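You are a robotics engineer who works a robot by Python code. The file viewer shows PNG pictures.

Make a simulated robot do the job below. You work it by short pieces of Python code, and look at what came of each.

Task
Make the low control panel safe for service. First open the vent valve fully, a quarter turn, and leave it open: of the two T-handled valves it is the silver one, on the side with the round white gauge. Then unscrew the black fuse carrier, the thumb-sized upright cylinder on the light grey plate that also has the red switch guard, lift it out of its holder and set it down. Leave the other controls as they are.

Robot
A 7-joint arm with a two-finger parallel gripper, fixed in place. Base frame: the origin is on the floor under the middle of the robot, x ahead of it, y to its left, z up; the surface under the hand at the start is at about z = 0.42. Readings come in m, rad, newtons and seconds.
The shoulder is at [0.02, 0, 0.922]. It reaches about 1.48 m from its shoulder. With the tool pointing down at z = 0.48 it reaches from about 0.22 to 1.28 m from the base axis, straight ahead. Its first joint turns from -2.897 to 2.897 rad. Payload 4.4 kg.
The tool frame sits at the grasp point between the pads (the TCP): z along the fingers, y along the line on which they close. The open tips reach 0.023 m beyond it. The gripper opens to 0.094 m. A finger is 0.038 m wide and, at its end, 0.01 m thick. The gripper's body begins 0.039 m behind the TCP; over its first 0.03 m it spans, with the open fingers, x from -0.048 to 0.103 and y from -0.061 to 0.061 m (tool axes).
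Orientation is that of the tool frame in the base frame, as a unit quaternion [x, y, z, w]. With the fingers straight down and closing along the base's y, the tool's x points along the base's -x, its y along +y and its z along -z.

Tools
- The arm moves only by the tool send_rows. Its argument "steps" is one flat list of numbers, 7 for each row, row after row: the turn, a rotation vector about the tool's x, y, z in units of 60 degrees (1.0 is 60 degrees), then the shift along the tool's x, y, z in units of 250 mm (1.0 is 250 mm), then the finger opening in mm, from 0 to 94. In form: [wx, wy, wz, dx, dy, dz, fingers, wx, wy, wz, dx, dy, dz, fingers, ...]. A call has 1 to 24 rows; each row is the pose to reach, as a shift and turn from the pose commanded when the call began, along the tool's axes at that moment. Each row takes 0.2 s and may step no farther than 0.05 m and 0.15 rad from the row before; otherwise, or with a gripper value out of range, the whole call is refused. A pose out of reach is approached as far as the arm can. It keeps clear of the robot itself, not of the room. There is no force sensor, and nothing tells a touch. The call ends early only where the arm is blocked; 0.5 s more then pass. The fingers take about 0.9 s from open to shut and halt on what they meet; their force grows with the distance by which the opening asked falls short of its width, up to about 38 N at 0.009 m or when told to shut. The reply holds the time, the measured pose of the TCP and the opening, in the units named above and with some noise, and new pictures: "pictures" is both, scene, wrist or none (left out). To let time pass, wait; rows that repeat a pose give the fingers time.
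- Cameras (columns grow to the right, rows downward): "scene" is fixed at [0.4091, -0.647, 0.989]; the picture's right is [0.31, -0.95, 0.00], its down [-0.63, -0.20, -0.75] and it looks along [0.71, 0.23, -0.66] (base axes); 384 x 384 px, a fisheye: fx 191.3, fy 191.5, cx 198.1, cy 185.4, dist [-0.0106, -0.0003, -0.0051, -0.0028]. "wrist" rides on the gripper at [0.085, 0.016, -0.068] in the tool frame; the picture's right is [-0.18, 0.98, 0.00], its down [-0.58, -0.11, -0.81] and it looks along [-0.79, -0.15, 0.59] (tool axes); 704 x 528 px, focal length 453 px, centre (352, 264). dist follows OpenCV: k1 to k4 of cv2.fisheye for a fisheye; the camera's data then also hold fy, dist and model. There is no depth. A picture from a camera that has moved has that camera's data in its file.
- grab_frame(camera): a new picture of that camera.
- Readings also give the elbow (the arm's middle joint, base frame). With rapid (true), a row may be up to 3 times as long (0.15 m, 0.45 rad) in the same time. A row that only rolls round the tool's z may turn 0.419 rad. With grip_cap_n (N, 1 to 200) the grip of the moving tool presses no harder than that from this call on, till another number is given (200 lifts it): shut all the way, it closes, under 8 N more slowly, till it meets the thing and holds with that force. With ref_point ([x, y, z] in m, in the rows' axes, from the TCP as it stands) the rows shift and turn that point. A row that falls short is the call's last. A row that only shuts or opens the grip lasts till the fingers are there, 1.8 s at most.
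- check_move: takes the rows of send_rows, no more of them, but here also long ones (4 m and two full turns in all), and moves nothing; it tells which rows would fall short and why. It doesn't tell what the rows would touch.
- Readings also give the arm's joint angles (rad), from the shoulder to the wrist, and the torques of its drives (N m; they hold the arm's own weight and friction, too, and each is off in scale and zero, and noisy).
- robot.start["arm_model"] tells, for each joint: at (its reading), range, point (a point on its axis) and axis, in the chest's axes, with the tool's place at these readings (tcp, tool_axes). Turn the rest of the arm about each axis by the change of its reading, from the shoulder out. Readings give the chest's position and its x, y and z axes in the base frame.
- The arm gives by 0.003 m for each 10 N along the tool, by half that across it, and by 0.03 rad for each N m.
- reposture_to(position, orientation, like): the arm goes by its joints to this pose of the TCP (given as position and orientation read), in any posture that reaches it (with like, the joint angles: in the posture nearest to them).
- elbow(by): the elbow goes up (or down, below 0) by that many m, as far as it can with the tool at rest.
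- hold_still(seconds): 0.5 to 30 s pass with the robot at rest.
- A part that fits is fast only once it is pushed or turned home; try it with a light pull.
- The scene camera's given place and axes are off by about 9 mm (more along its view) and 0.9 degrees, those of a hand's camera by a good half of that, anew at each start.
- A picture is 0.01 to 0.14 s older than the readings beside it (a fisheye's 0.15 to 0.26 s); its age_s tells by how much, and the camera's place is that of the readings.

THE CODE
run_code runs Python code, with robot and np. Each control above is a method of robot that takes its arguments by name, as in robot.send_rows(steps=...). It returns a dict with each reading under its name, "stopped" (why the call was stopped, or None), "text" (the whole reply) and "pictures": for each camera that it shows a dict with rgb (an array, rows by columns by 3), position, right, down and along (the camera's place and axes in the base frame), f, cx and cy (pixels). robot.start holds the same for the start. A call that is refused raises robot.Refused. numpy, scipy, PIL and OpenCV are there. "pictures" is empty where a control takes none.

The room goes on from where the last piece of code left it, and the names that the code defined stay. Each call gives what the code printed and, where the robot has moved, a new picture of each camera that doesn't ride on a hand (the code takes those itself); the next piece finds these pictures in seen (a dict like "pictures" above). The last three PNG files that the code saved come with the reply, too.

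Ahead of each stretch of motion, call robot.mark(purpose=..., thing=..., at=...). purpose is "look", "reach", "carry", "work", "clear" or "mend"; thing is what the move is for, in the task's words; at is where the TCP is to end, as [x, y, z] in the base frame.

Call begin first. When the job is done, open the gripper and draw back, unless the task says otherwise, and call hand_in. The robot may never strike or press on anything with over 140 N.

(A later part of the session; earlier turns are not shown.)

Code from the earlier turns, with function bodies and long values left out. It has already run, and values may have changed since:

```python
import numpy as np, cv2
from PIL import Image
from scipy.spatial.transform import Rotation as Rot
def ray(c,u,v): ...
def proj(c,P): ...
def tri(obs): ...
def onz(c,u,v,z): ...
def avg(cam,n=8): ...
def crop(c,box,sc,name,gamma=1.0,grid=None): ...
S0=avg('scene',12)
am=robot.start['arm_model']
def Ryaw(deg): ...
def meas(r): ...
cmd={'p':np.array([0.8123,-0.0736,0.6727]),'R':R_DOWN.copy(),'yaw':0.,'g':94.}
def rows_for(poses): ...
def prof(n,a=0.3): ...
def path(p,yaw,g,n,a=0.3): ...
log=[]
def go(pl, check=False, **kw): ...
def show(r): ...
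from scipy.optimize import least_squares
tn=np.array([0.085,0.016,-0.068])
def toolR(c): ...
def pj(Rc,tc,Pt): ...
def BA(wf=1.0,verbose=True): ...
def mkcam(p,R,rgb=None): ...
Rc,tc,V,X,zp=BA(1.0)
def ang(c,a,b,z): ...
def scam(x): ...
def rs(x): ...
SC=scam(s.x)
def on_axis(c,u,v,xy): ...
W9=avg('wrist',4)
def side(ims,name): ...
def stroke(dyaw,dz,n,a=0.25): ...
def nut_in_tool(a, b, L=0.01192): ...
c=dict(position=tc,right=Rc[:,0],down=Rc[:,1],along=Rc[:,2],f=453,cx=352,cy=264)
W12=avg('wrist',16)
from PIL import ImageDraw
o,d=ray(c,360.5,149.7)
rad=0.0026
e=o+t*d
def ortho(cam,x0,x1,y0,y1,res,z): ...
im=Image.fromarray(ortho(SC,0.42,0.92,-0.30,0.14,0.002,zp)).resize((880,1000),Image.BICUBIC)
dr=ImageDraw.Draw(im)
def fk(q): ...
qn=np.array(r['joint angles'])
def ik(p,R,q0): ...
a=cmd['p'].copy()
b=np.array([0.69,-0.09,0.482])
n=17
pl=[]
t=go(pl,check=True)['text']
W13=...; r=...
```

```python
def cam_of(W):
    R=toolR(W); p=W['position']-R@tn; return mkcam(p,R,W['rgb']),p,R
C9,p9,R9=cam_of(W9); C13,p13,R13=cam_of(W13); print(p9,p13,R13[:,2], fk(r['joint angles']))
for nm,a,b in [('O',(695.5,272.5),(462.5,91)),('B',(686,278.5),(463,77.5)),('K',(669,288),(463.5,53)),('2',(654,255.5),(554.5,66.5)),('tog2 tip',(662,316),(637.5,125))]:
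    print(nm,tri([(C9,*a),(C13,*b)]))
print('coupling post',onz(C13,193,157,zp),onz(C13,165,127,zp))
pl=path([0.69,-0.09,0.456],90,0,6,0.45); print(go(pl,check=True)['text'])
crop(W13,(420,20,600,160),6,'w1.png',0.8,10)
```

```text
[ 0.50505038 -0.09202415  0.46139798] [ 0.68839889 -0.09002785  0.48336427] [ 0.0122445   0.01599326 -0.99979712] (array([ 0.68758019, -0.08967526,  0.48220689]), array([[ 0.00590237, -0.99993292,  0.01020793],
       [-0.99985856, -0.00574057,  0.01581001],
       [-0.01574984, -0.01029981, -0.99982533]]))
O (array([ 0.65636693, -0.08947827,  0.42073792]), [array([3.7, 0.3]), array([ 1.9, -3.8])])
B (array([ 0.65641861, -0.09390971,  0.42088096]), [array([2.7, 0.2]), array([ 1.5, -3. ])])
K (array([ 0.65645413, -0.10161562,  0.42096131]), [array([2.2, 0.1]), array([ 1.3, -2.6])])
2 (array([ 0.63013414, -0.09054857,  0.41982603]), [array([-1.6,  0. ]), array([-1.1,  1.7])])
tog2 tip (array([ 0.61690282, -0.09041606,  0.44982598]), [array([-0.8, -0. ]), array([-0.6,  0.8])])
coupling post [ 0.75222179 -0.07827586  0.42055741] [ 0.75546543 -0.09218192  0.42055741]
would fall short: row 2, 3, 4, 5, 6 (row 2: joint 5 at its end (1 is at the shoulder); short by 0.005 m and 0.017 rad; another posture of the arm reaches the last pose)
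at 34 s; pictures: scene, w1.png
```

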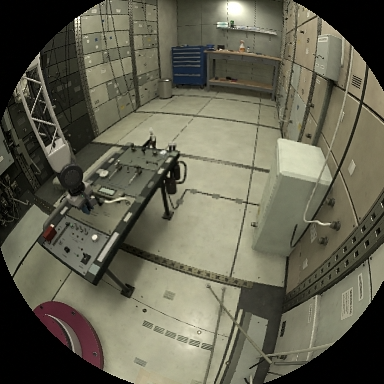

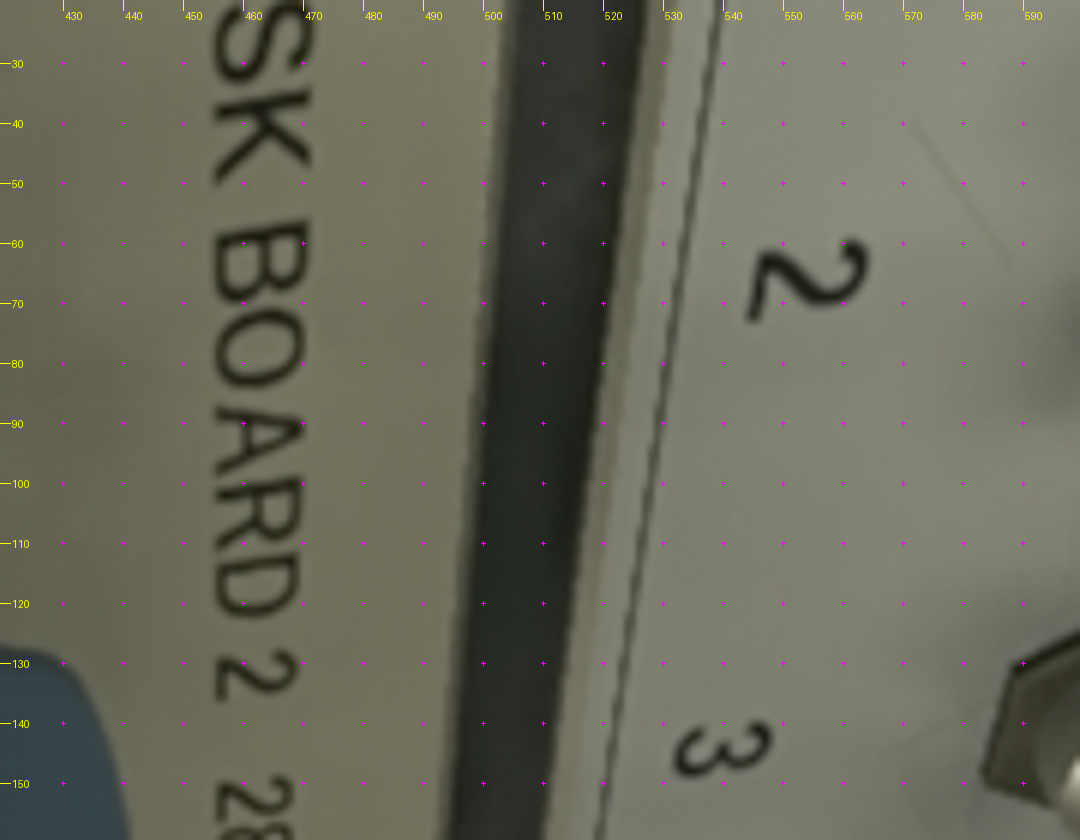

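```python
for nm,a,b in [('O',(695.5,272.5),(463,77.5)),('B',(686,278.5),(463,63)),('K',(669,288),(463,41.5))]:
    print(nm,tri([(C9,*a),(C13,*b)]))
for x in (0.688,0.684,0.68,0.675,0.67):
    for yaw in (90,70):
        pl=path([x,-0.09,0.456],yaw,0,6,0.45); print(x,yaw,go(pl,check=True)['text'])
qn=np.array(r['joint angles'])
for x in (0.688,0.68,0.67):
    f=lambda q: np.r_[fk(q)[0]-[x,-0.09,0.456],0.3*Rot.from_matrix(fk(q)[1]@Ryaw(90).T).as_rotvec(),1e-4*(q-qn),q[4]+2.85]
    q=least_squares(f,qn).x; print(x,q.round(3),fk(q)[1][:,2].round(4))
```

```text
O (array([ 0.6568686 , -0.09131671,  0.419204  ]), [array([-1.7, -0.1]), array([-0.9,  1.8])])
B (array([ 0.65709032, -0.09589088,  0.4192831 ]), [array([-2.5, -0.2]), array([-1.4,  2.8])])
K (array([ 0.65709645, -0.10317838,  0.41976453]), [array([-1.5, -0.1]), array([-0.9,  1.8])])
0.688 90 would fall short: row 2, 3, 4, 5, 6 (row 2: joint 5 at its end (1 is at the shoulder); short by 0.005 m and 0.017 rad; another posture of the arm reaches the last pose)
0.688 70 would fall short: row 2, 3, 4, 5, 6 (row 2: joint 5 at its end (1 is at the shoulder); short by 0.005 m and 0.07 rad; another posture of the arm reaches the last pose)
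0.684 90 would fall short: row 2, 3, 4, 5, 6 (row 2: joint 5 at its end (1 is at the shoulder); short by 0.005 m and 0.017 rad; another posture of the arm reaches the last pose)
0.684 70 would fall short: row 2, 3, 4, 5, 6 (row 2: joint 5 at its end (1 is at the shoulder); short by 0.005 m and 0.07 rad; another posture of the arm reaches the last pose)
0.68 90 would fall short: row 2, 3, 4, 5, 6 (row 2: joint 5 at its end (1 is at the shoulder); short by 0.005 m and 0.017 rad; another posture of the arm reaches the last pose)
0.68 70 would fall short: row 2, 3, 4, 5, 6 (row 2: joint 5 at its end (1 is at the shoulder); short by 0.005 m and 0.07 rad; another posture of the arm reaches the last pose)
0.675 90 would fall short: row 3, 4, 5, 6 (row 3: joint 5 at its end (1 is at the shoulder); short by 0.008 m and 0.017 rad; another posture of the arm reaches the last pose)
0.675 70 would fall short: row 2, 3, 4, 5, 6 (row 2: joint 5 at its end (1 is at the shoulder); short by 0.004 m and 0.07 rad; another posture of the arm reaches the last pose)
0.67 90 would fall short: row 2, 3, 4, 5, 6 (row 2: joint 5 at its end (1 is at the shoulder); short by 0.005 m and 0.017 rad; another posture of the arm reaches the last pose)
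0.67 70 would fall short: row 2, 3, 4, 5 (row 2: joint 5 at its end (1 is at the shoulder); short by 0.004 m and 0.07 rad; another posture of the arm reaches the last pose)
0.688 [ 0.137  1.061 -0.144  2.175 -2.85  -0.046  1.142] [ 0.0069  0.0125 -0.9999]
0.68 [ 0.138  1.06  -0.144  2.188 -2.85  -0.035  1.141] [ 0.0053  0.0097 -0.9999]
0.67 [ 0.139  1.058 -0.144  2.204 -2.85  -0.022  1.14 ] [ 0.0033  0.006  -1.    ]
at 34 s; pictures: scene
```

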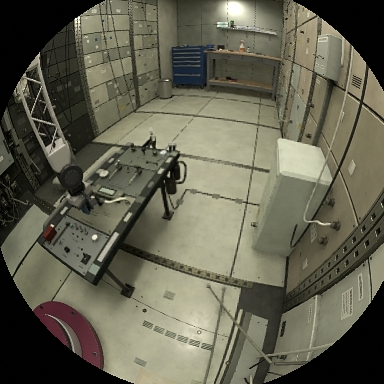

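```python
def lean_pose(p,q5,yaw=90,q0=None):
    q0=qn if q0 is None else q0
    f=lambda q: np.r_[fk(q)[0]-p,0.03*Rot.from_matrix(fk(q)[1]@Ryaw(yaw).T).as_rotvec(),1e-2*(q[2]-q0[2]),q[4]-q5]
    q=least_squares(f,q0).x; R=fk(q)[1]; u,_,vt=np.linalg.svd(R); return q,u@vt
pc,Rcur=meas(r)
for x in (0.688,0.684):
  for q5 in (-2.85,-2.8,-2.7):
    tgt=np.array([x,-0.09,0.456]); poses=[]
    for s in prof(6,0.45):
        p=pc+(tgt-pc)*s; q,R=lean_pose(p,q5); poses.append((p,R,0))
    print(x,q5,q.round(3),R[:,2].round(4),robot.check_move(steps=rows_for(poses))['text'])
```

```text
0.688 -2.85 [ 0.137  1.063 -0.147  2.176 -2.85  -0.047  1.142] [ 0.007   0.0128 -0.9999] every row is in reach
0.688 -2.8 [ 0.138  1.062 -0.147  2.176 -2.8   -0.045  1.092] [ 0.0089  0.0143 -0.9999] every row is in reach
0.688 -2.7 [ 0.139  1.062 -0.147  2.178 -2.7   -0.042  0.991] [ 0.0132  0.0164 -0.9998] every row is in reach
0.684 -2.85 [ 0.138  1.062 -0.147  2.183 -2.85  -0.042  1.142] [ 0.0062  0.0113 -0.9999] every row is in reach
0.684 -2.8 [ 0.138  1.062 -0.147  2.183 -2.8   -0.04   1.091] [ 0.0079  0.0126 -0.9999] every row is in reach
0.684 -2.7 [ 0.139  1.062 -0.147  2.184 -2.7   -0.037  0.991] [ 0.0117  0.0145 -0.9998] every row is in reach
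at 34 s; pictures: scene
```

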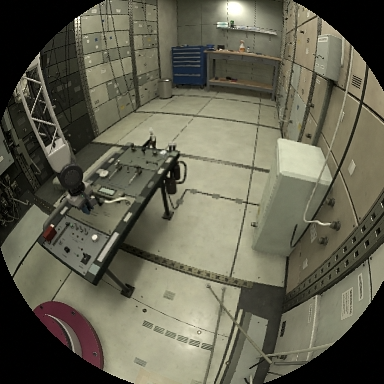

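```python
def gop(poses,**kw):
    st=rows_for(poses); t=robot.check_move(steps=st)['text']; print(t)
    if not t.startswith('every'): return None
    r=robot.send_rows(steps=st,**kw); cmd.update(p=np.array(poses[-1][0],float),R=poses[-1][1],g=poses[-1][2]); log.append(r); show(r); return r
robot.mark(purpose='carry',thing='black fuse carrier',at=[0.686,-0.09,0.456])
tgt=np.array([0.686,-0.09,0.4558]); poses=[]
ss=[0.12,0.38,0.64,0.83,0.94,0.985,1.0]
for s in ss:
    p=pc+(tgt-pc)*s; q,R=lean_pose(p,-2.83); poses.append((p,R,0))
r=gop(poses)
W14=avg('wrist',8); C14,p14,R14=cam_of(W14); print(p14)
crop(W14,(220,20,520,290),4,'w1.png',0.7,20)
crop(W14,(0,0,704,400),2,'w2.png',0.8,50)
```

```text
every row is in reach
t 35.6 stopped None p [ 0.6864 -0.0902  0.456 ] cmd [ 0.686  -0.09    0.4558] yaw/tilt [90.33 -0.56  0.89] cmdyaw 90.0 grip 0.0182
  q [0.14, 1.051, -0.126, 2.171, -2.724, -0.04, 1.011] tau [0.53, -53.32, -40.53, -2.39, -0.36, 0.01, -0.08]
[ 0.6844273  -0.09092074  0.45774634]
at 36 s; pictures: scene, w1.png, w2.png
```

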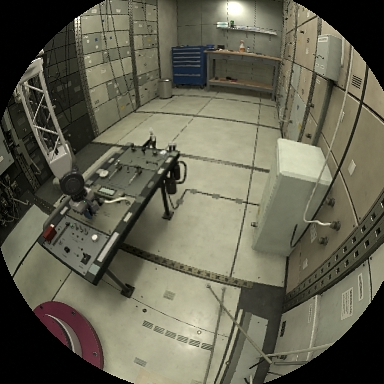

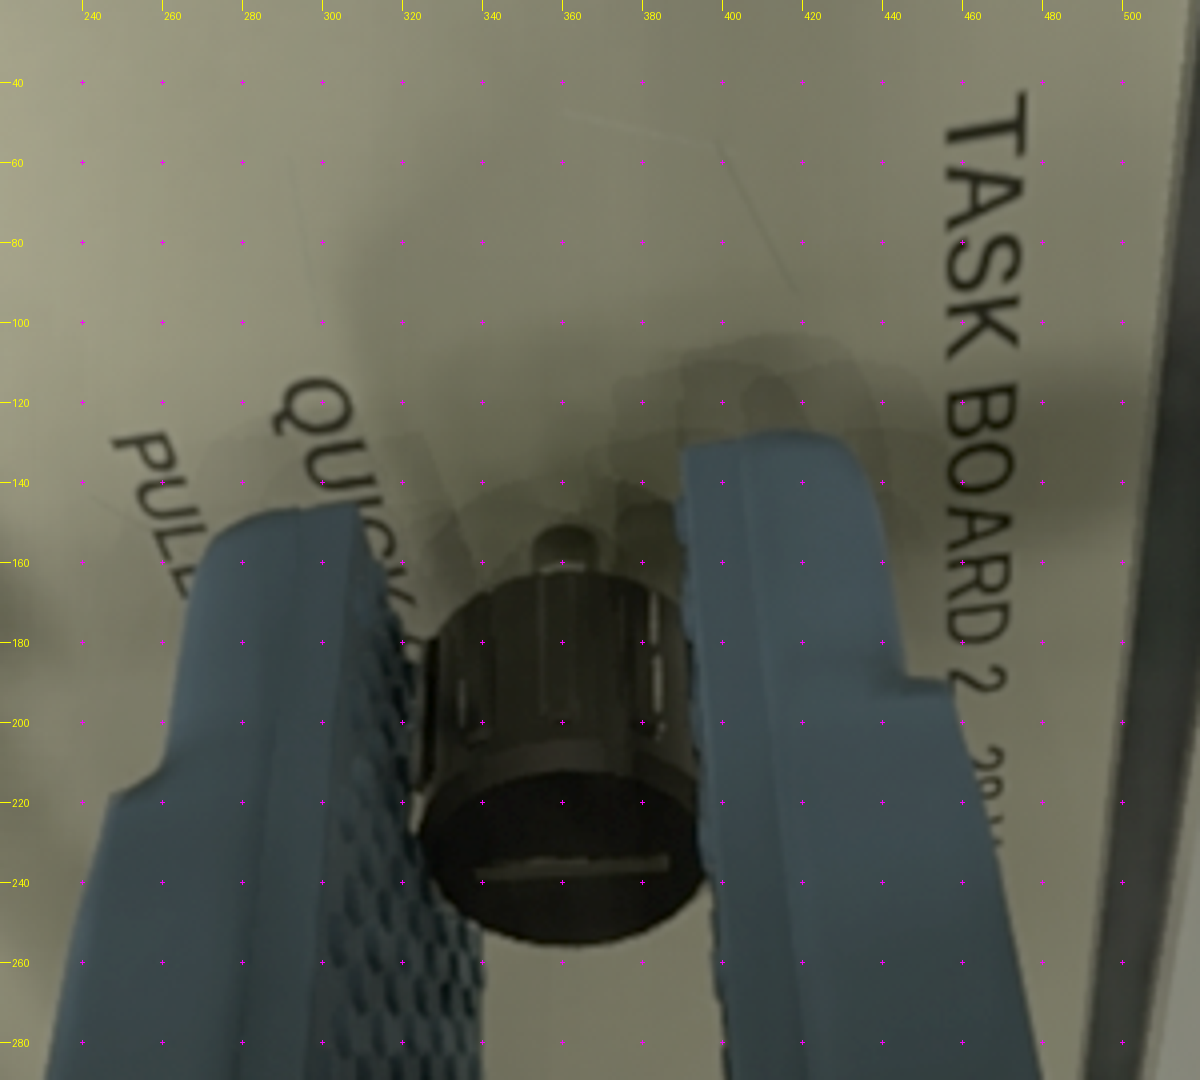

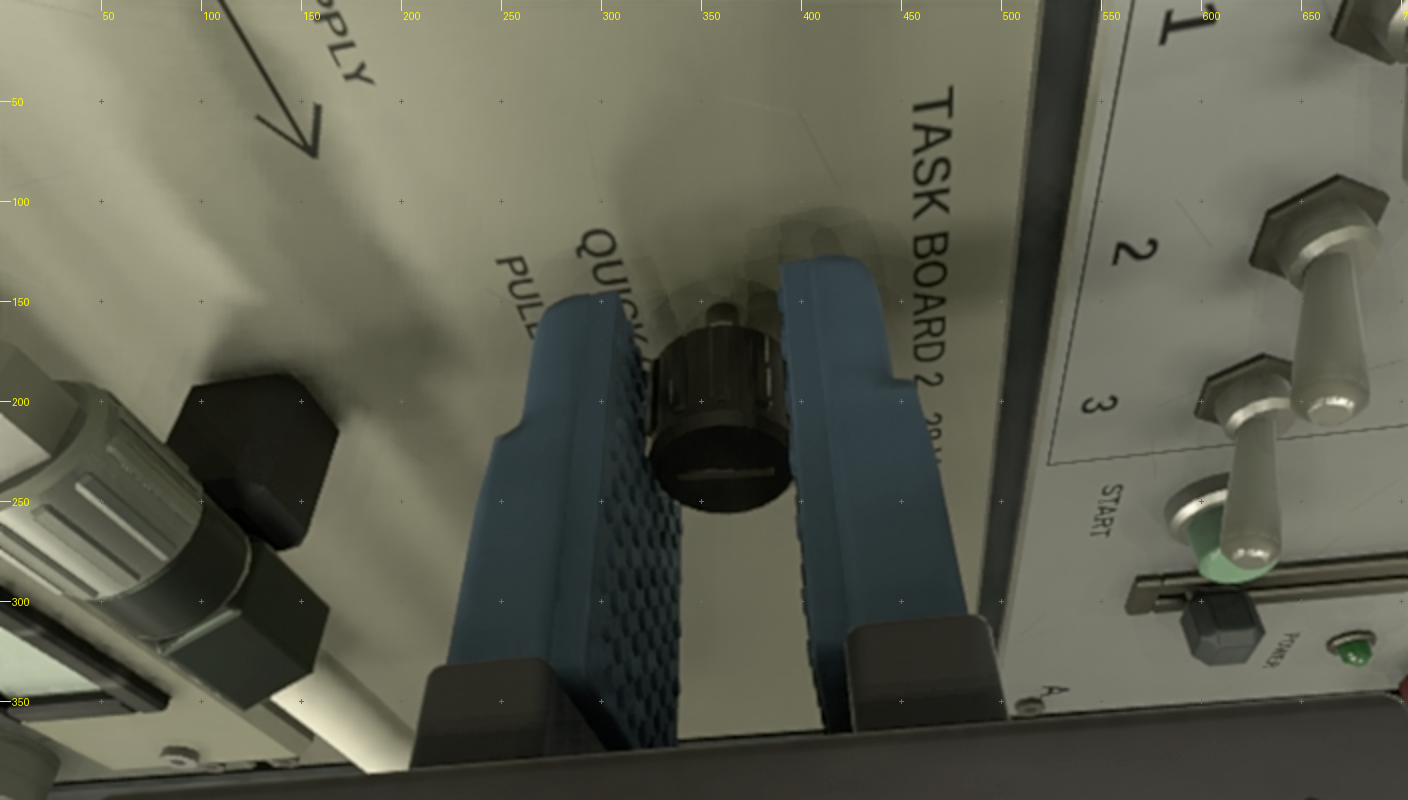

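```python
print(fk(r['joint angles'])[0], [ (l['position'][2], fk(l['joint angles'])[0][2].round(4)) for l in log])
def edge(W,u,v0,v1):
    g=W['rgb'][v0:v1,u-2:u+3].astype(float).mean((1,2)); d=np.abs(np.diff(g)); k=d.argmax(); w=d[max(0,k-2):k+3]; return round(v0+0.5+(np.arange(max(0,k-2),max(0,k-2)+len(w))@w)/w.sum(),2)
for W in (W12,W13,W14): print(edge(W,361,145,156),edge(W,363,250,262),edge(W,342,160,174),edge(W,415,120,134))
def centroid(W,box):
    g=W['rgb'][box[1]:box[3],box[0]:box[2]].astype(float).mean(2); w=np.clip(np.median(g)*0.85-g,0,None); yy,xx=np.mgrid[box[1]:box[3],box[0]:box[2]]
    return (w*xx).sum()/w.sum(),(w*yy).sum()/w.sum()
# ground truth spacing from W9 (TCP 0.0400 m above the plate), then height of the TCP in W14
def flat(R,h): return mkcam(np.array([0,0,h]),R)
d9=[centroid(W9,(583,289,601,298)),centroid(W9,(644,250,664,262))]
d14=[centroid(W14,(575,0,612,28)),centroid(W14,(552,114,583,136)),centroid(W14,(536,192,562,210))]
d13=[centroid(W13,(541,55,568,77)),centroid(W13,(530,137,551,152))]
print(d9,d14,d13)
P9=[onz(flat(R9,0.040),*u,0) for u in d9]; print('spacing',np.linalg.norm(P9[0]-P9[1]))
for h in (0.035,0.036,0.037,0.038):
    P=[onz(flat(R14,h),*u,0) for u in d14]; print(h,np.linalg.norm(P[0]-P[1]),np.linalg.norm(P[1]-P[2]))
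side([crop(W,(335,135,390,175),12,'w1.png',0.7,5) for W in (W13,W14)],'w1.png')
```

```text
[ 0.68543483 -0.09085932  0.45621496] [(0.53, np.float64(0.5283)), (0.4712, np.float64(0.471)), (0.4712, np.float64(0.4713)), (0.4712, np.float64(0.4712)), (0.4713, np.float64(0.4714)), (0.5253, np.float64(0.525)), (0.5227, np.float64(0.5211)), (0.459, np.float64(0.4578)), (0.4604, np.float64(0.4593)), (0.4616, np.float64(0.4607)), (0.466, np.float64(0.464)), (0.4687, np.float64(0.4689)), (0.5148, np.float64(0.5145)), (0.4832, np.float64(0.4822)), (0.456, np.float64(0.4562))]
149.74 256.32 166.33 126.81
149.89 256.32 163.31 126.8
150.49 256.36 167.03 126.94
[(np.float64(591.1051934201597), np.float64(293.2651649807711)), (np.float64(653.1472854508248), np.float64(255.48807147849666))] [(np.float64(593.1014156248997), np.float64(11.059702092103997)), (np.float64(566.4796484088143), np.float64(125.2179898984803)), (np.float64(549.1560620767367), np.float64(202.35792304001964))] [(np.float64(553.9229613303947), np.float64(66.03612057258621)), (np.float64(539.7027412093237), np.float64(144.98908075454497))]
spacing 0.029457538544030267
0.035 0.029207332124717534 0.029515435653989498
0.036 0.029503460285284326 0.02981468762370796
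0.037 0.02979958844585113 0.030113939593426443
0.038 0.030095716606417924 0.030413191563144905
at 36 s; pictures: w1.png
```

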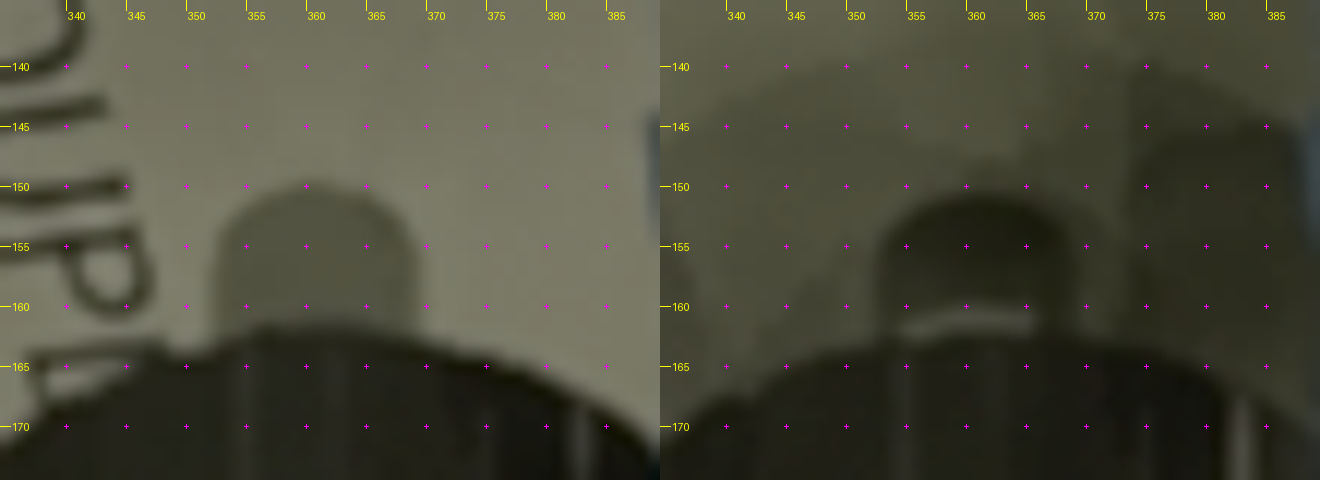

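```python
robot.mark(purpose='clear',thing='black fuse carrier',at=[0.686,-0.09,0.456])
r=gop([(cmd['p'],cmd['R'],16),(cmd['p'],cmd['R'],27)])
Wa=avg('wrist',3)
import time; time.sleep(1.0)
W15=avg('wrist',4)
side([crop(W,(270,90,450,290),4,'w1.png',0.6,20) for W in (Wa,W15)],'w1.png')
```

```text
every row is in reach
t 36.6 stopped None p [ 0.6849 -0.0911  0.4564] cmd [ 0.686  -0.09    0.4558] yaw/tilt [90.16 -0.57  0.57] cmdyaw 90.0 grip 0.0274
  q [0.14, 1.052, -0.129, 2.175, -2.817, -0.037, 1.103] tau [0.69, -53.91, -40.77, -2.13, -0.03, -0.16, -0.21]
at 37 s; pictures: scene, w1.png
```

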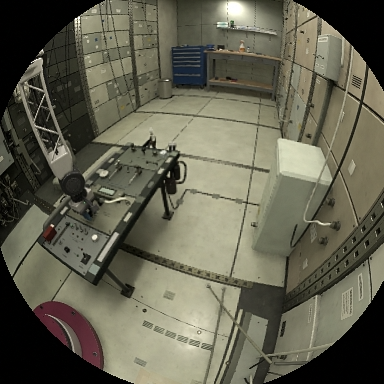

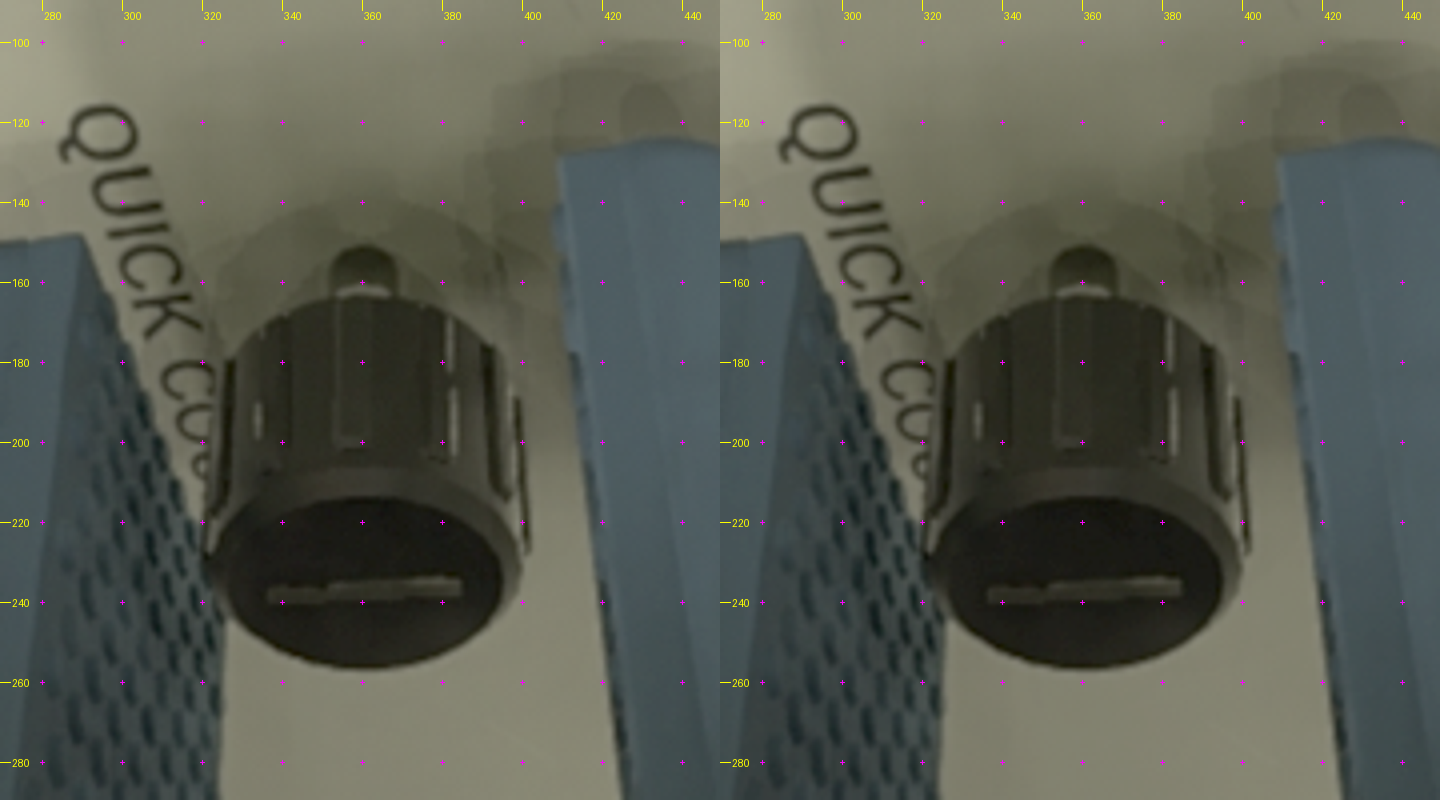

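```python
robot.mark(purpose='clear',thing='black fuse carrier',at=[0.65,-0.12,0.58])
qn=np.array(r['joint angles']); a=cmd['p'].copy(); b=np.array([0.65,-0.12,0.58]); poses=[]
n=10
for i,s in enumerate(prof(n,0.45)):
    u=np.clip((s-0.3)/0.7,0,1); u=u*u*(3-2*u)
    p=np.r_[a[:2]+(b[:2]-a[:2])*u,a[2]+(b[2]-a[2])*s]
    q,R=lean_pose(p,-2.82); poses.append((p,R,[38,44,48,54,66,80,94,94,94,94][i]))
print([(p.round(3).tolist(),round(float(np.degrees(np.arccos(min(1,-R[2,2])))),1)) for p,R,g in poses])
r=gop(poses)
if r is not None:
    W16=avg('wrist',4); S3=avg('scene',12)
    crop(W16,(0,0,704,400),2,'w2.png',0.8,50)
    side([crop(S,(95,150,150,195),13,'s1.png',0.8,None) for S in (S0,S3)],'s1.png')
    side([crop(S,(30,185,130,285),7,'s2.png',0.8,None) for S in (S0,S3)],'s2.png')
```

```text
[([0.686, -0.09, 0.457], 0.9), ([0.686, -0.09, 0.462], 1.0), ([0.686, -0.09, 0.476], 1.2), ([0.686, -0.09, 0.495], 1.5), ([0.679, -0.096, 0.518], 1.7), ([0.666, -0.107, 0.54], 1.8), ([0.655, -0.116, 0.56], 2.0), ([0.651, -0.12, 0.573], 2.2), ([0.65, -0.12, 0.579], 2.3), ([0.65, -0.12, 0.58], 2.3)]
every row is in reach
t 38.8 stopped None p [ 0.6497 -0.1213  0.5797] cmd [ 0.65 -0.12  0.58] yaw/tilt [90.18 -1.13  1.78] cmdyaw 90.0 grip 0.0941
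  q [0.199, 0.845, -0.127, 2.299, -2.855, -0.117, 1.087] tau [-0.44, -48.23, -39.07, -4.06, 0.06, -0.21, -0.18]
at 39 s; pictures: scene, w2.png, s1.png, s2.png
```

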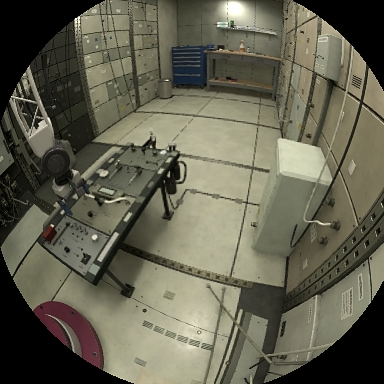

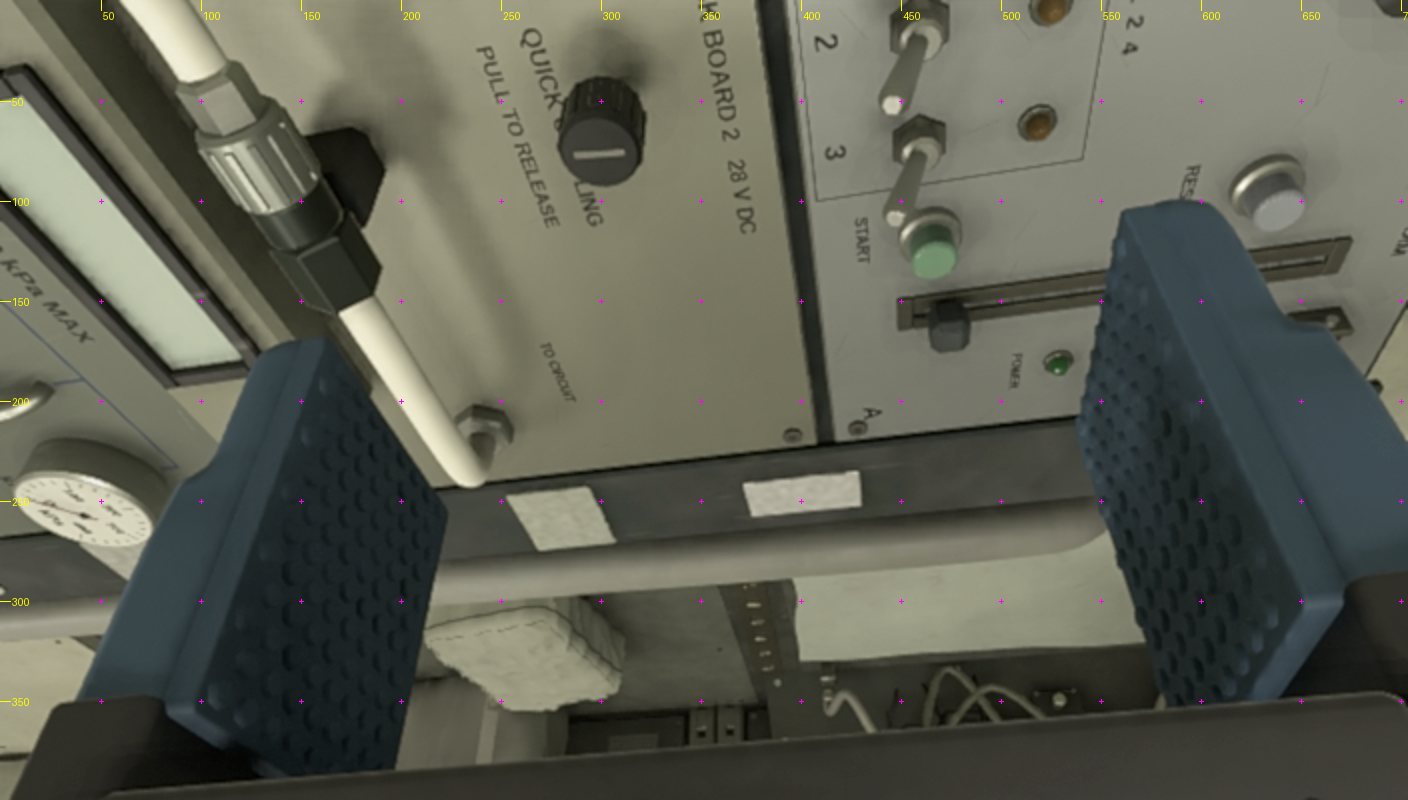

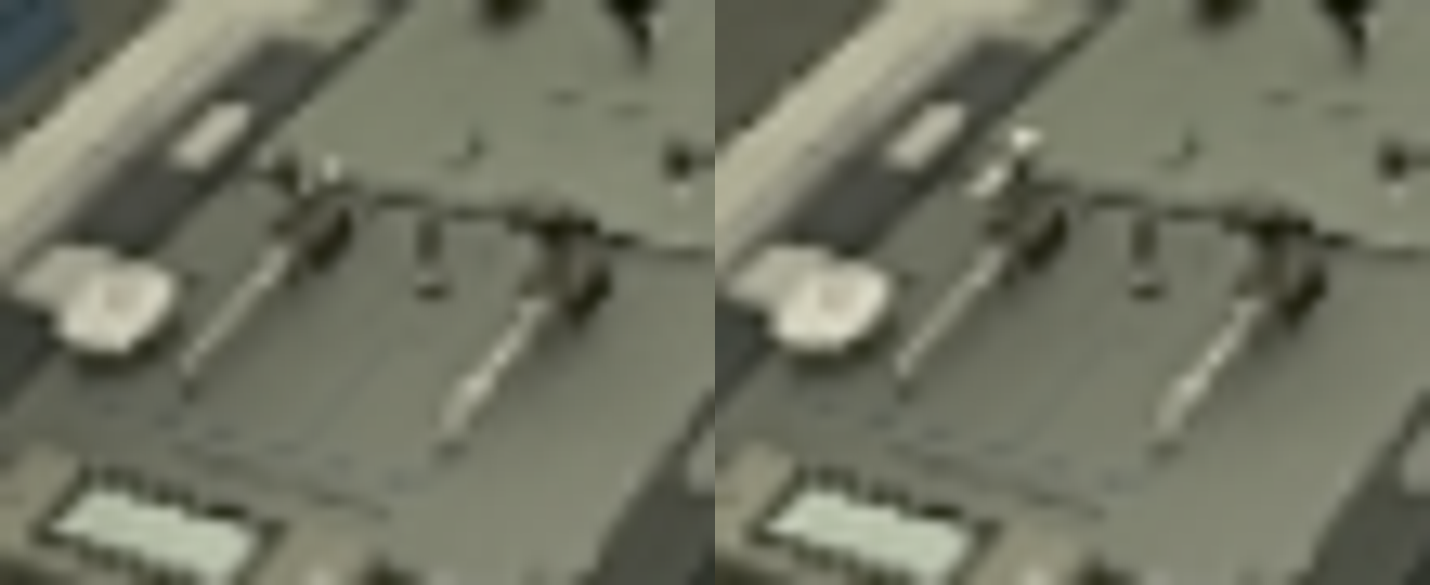

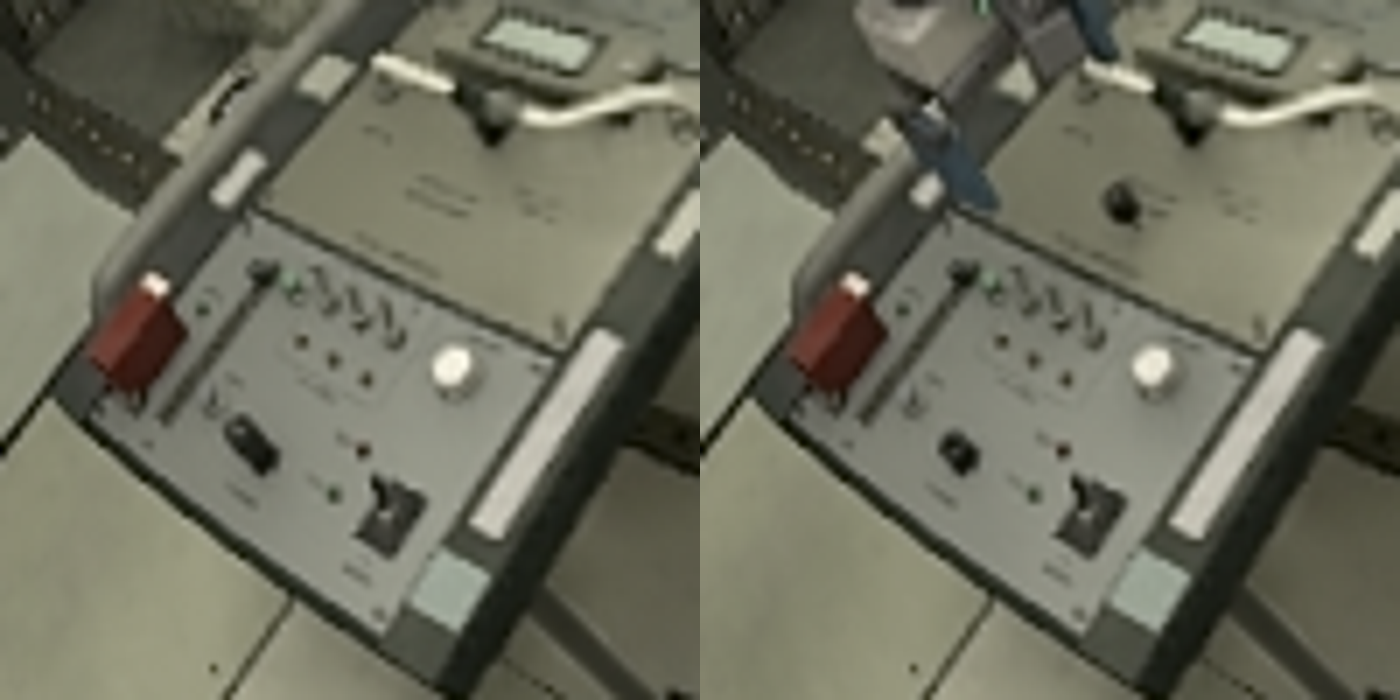

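Request:
hand_in()

```text
Handed in.
```

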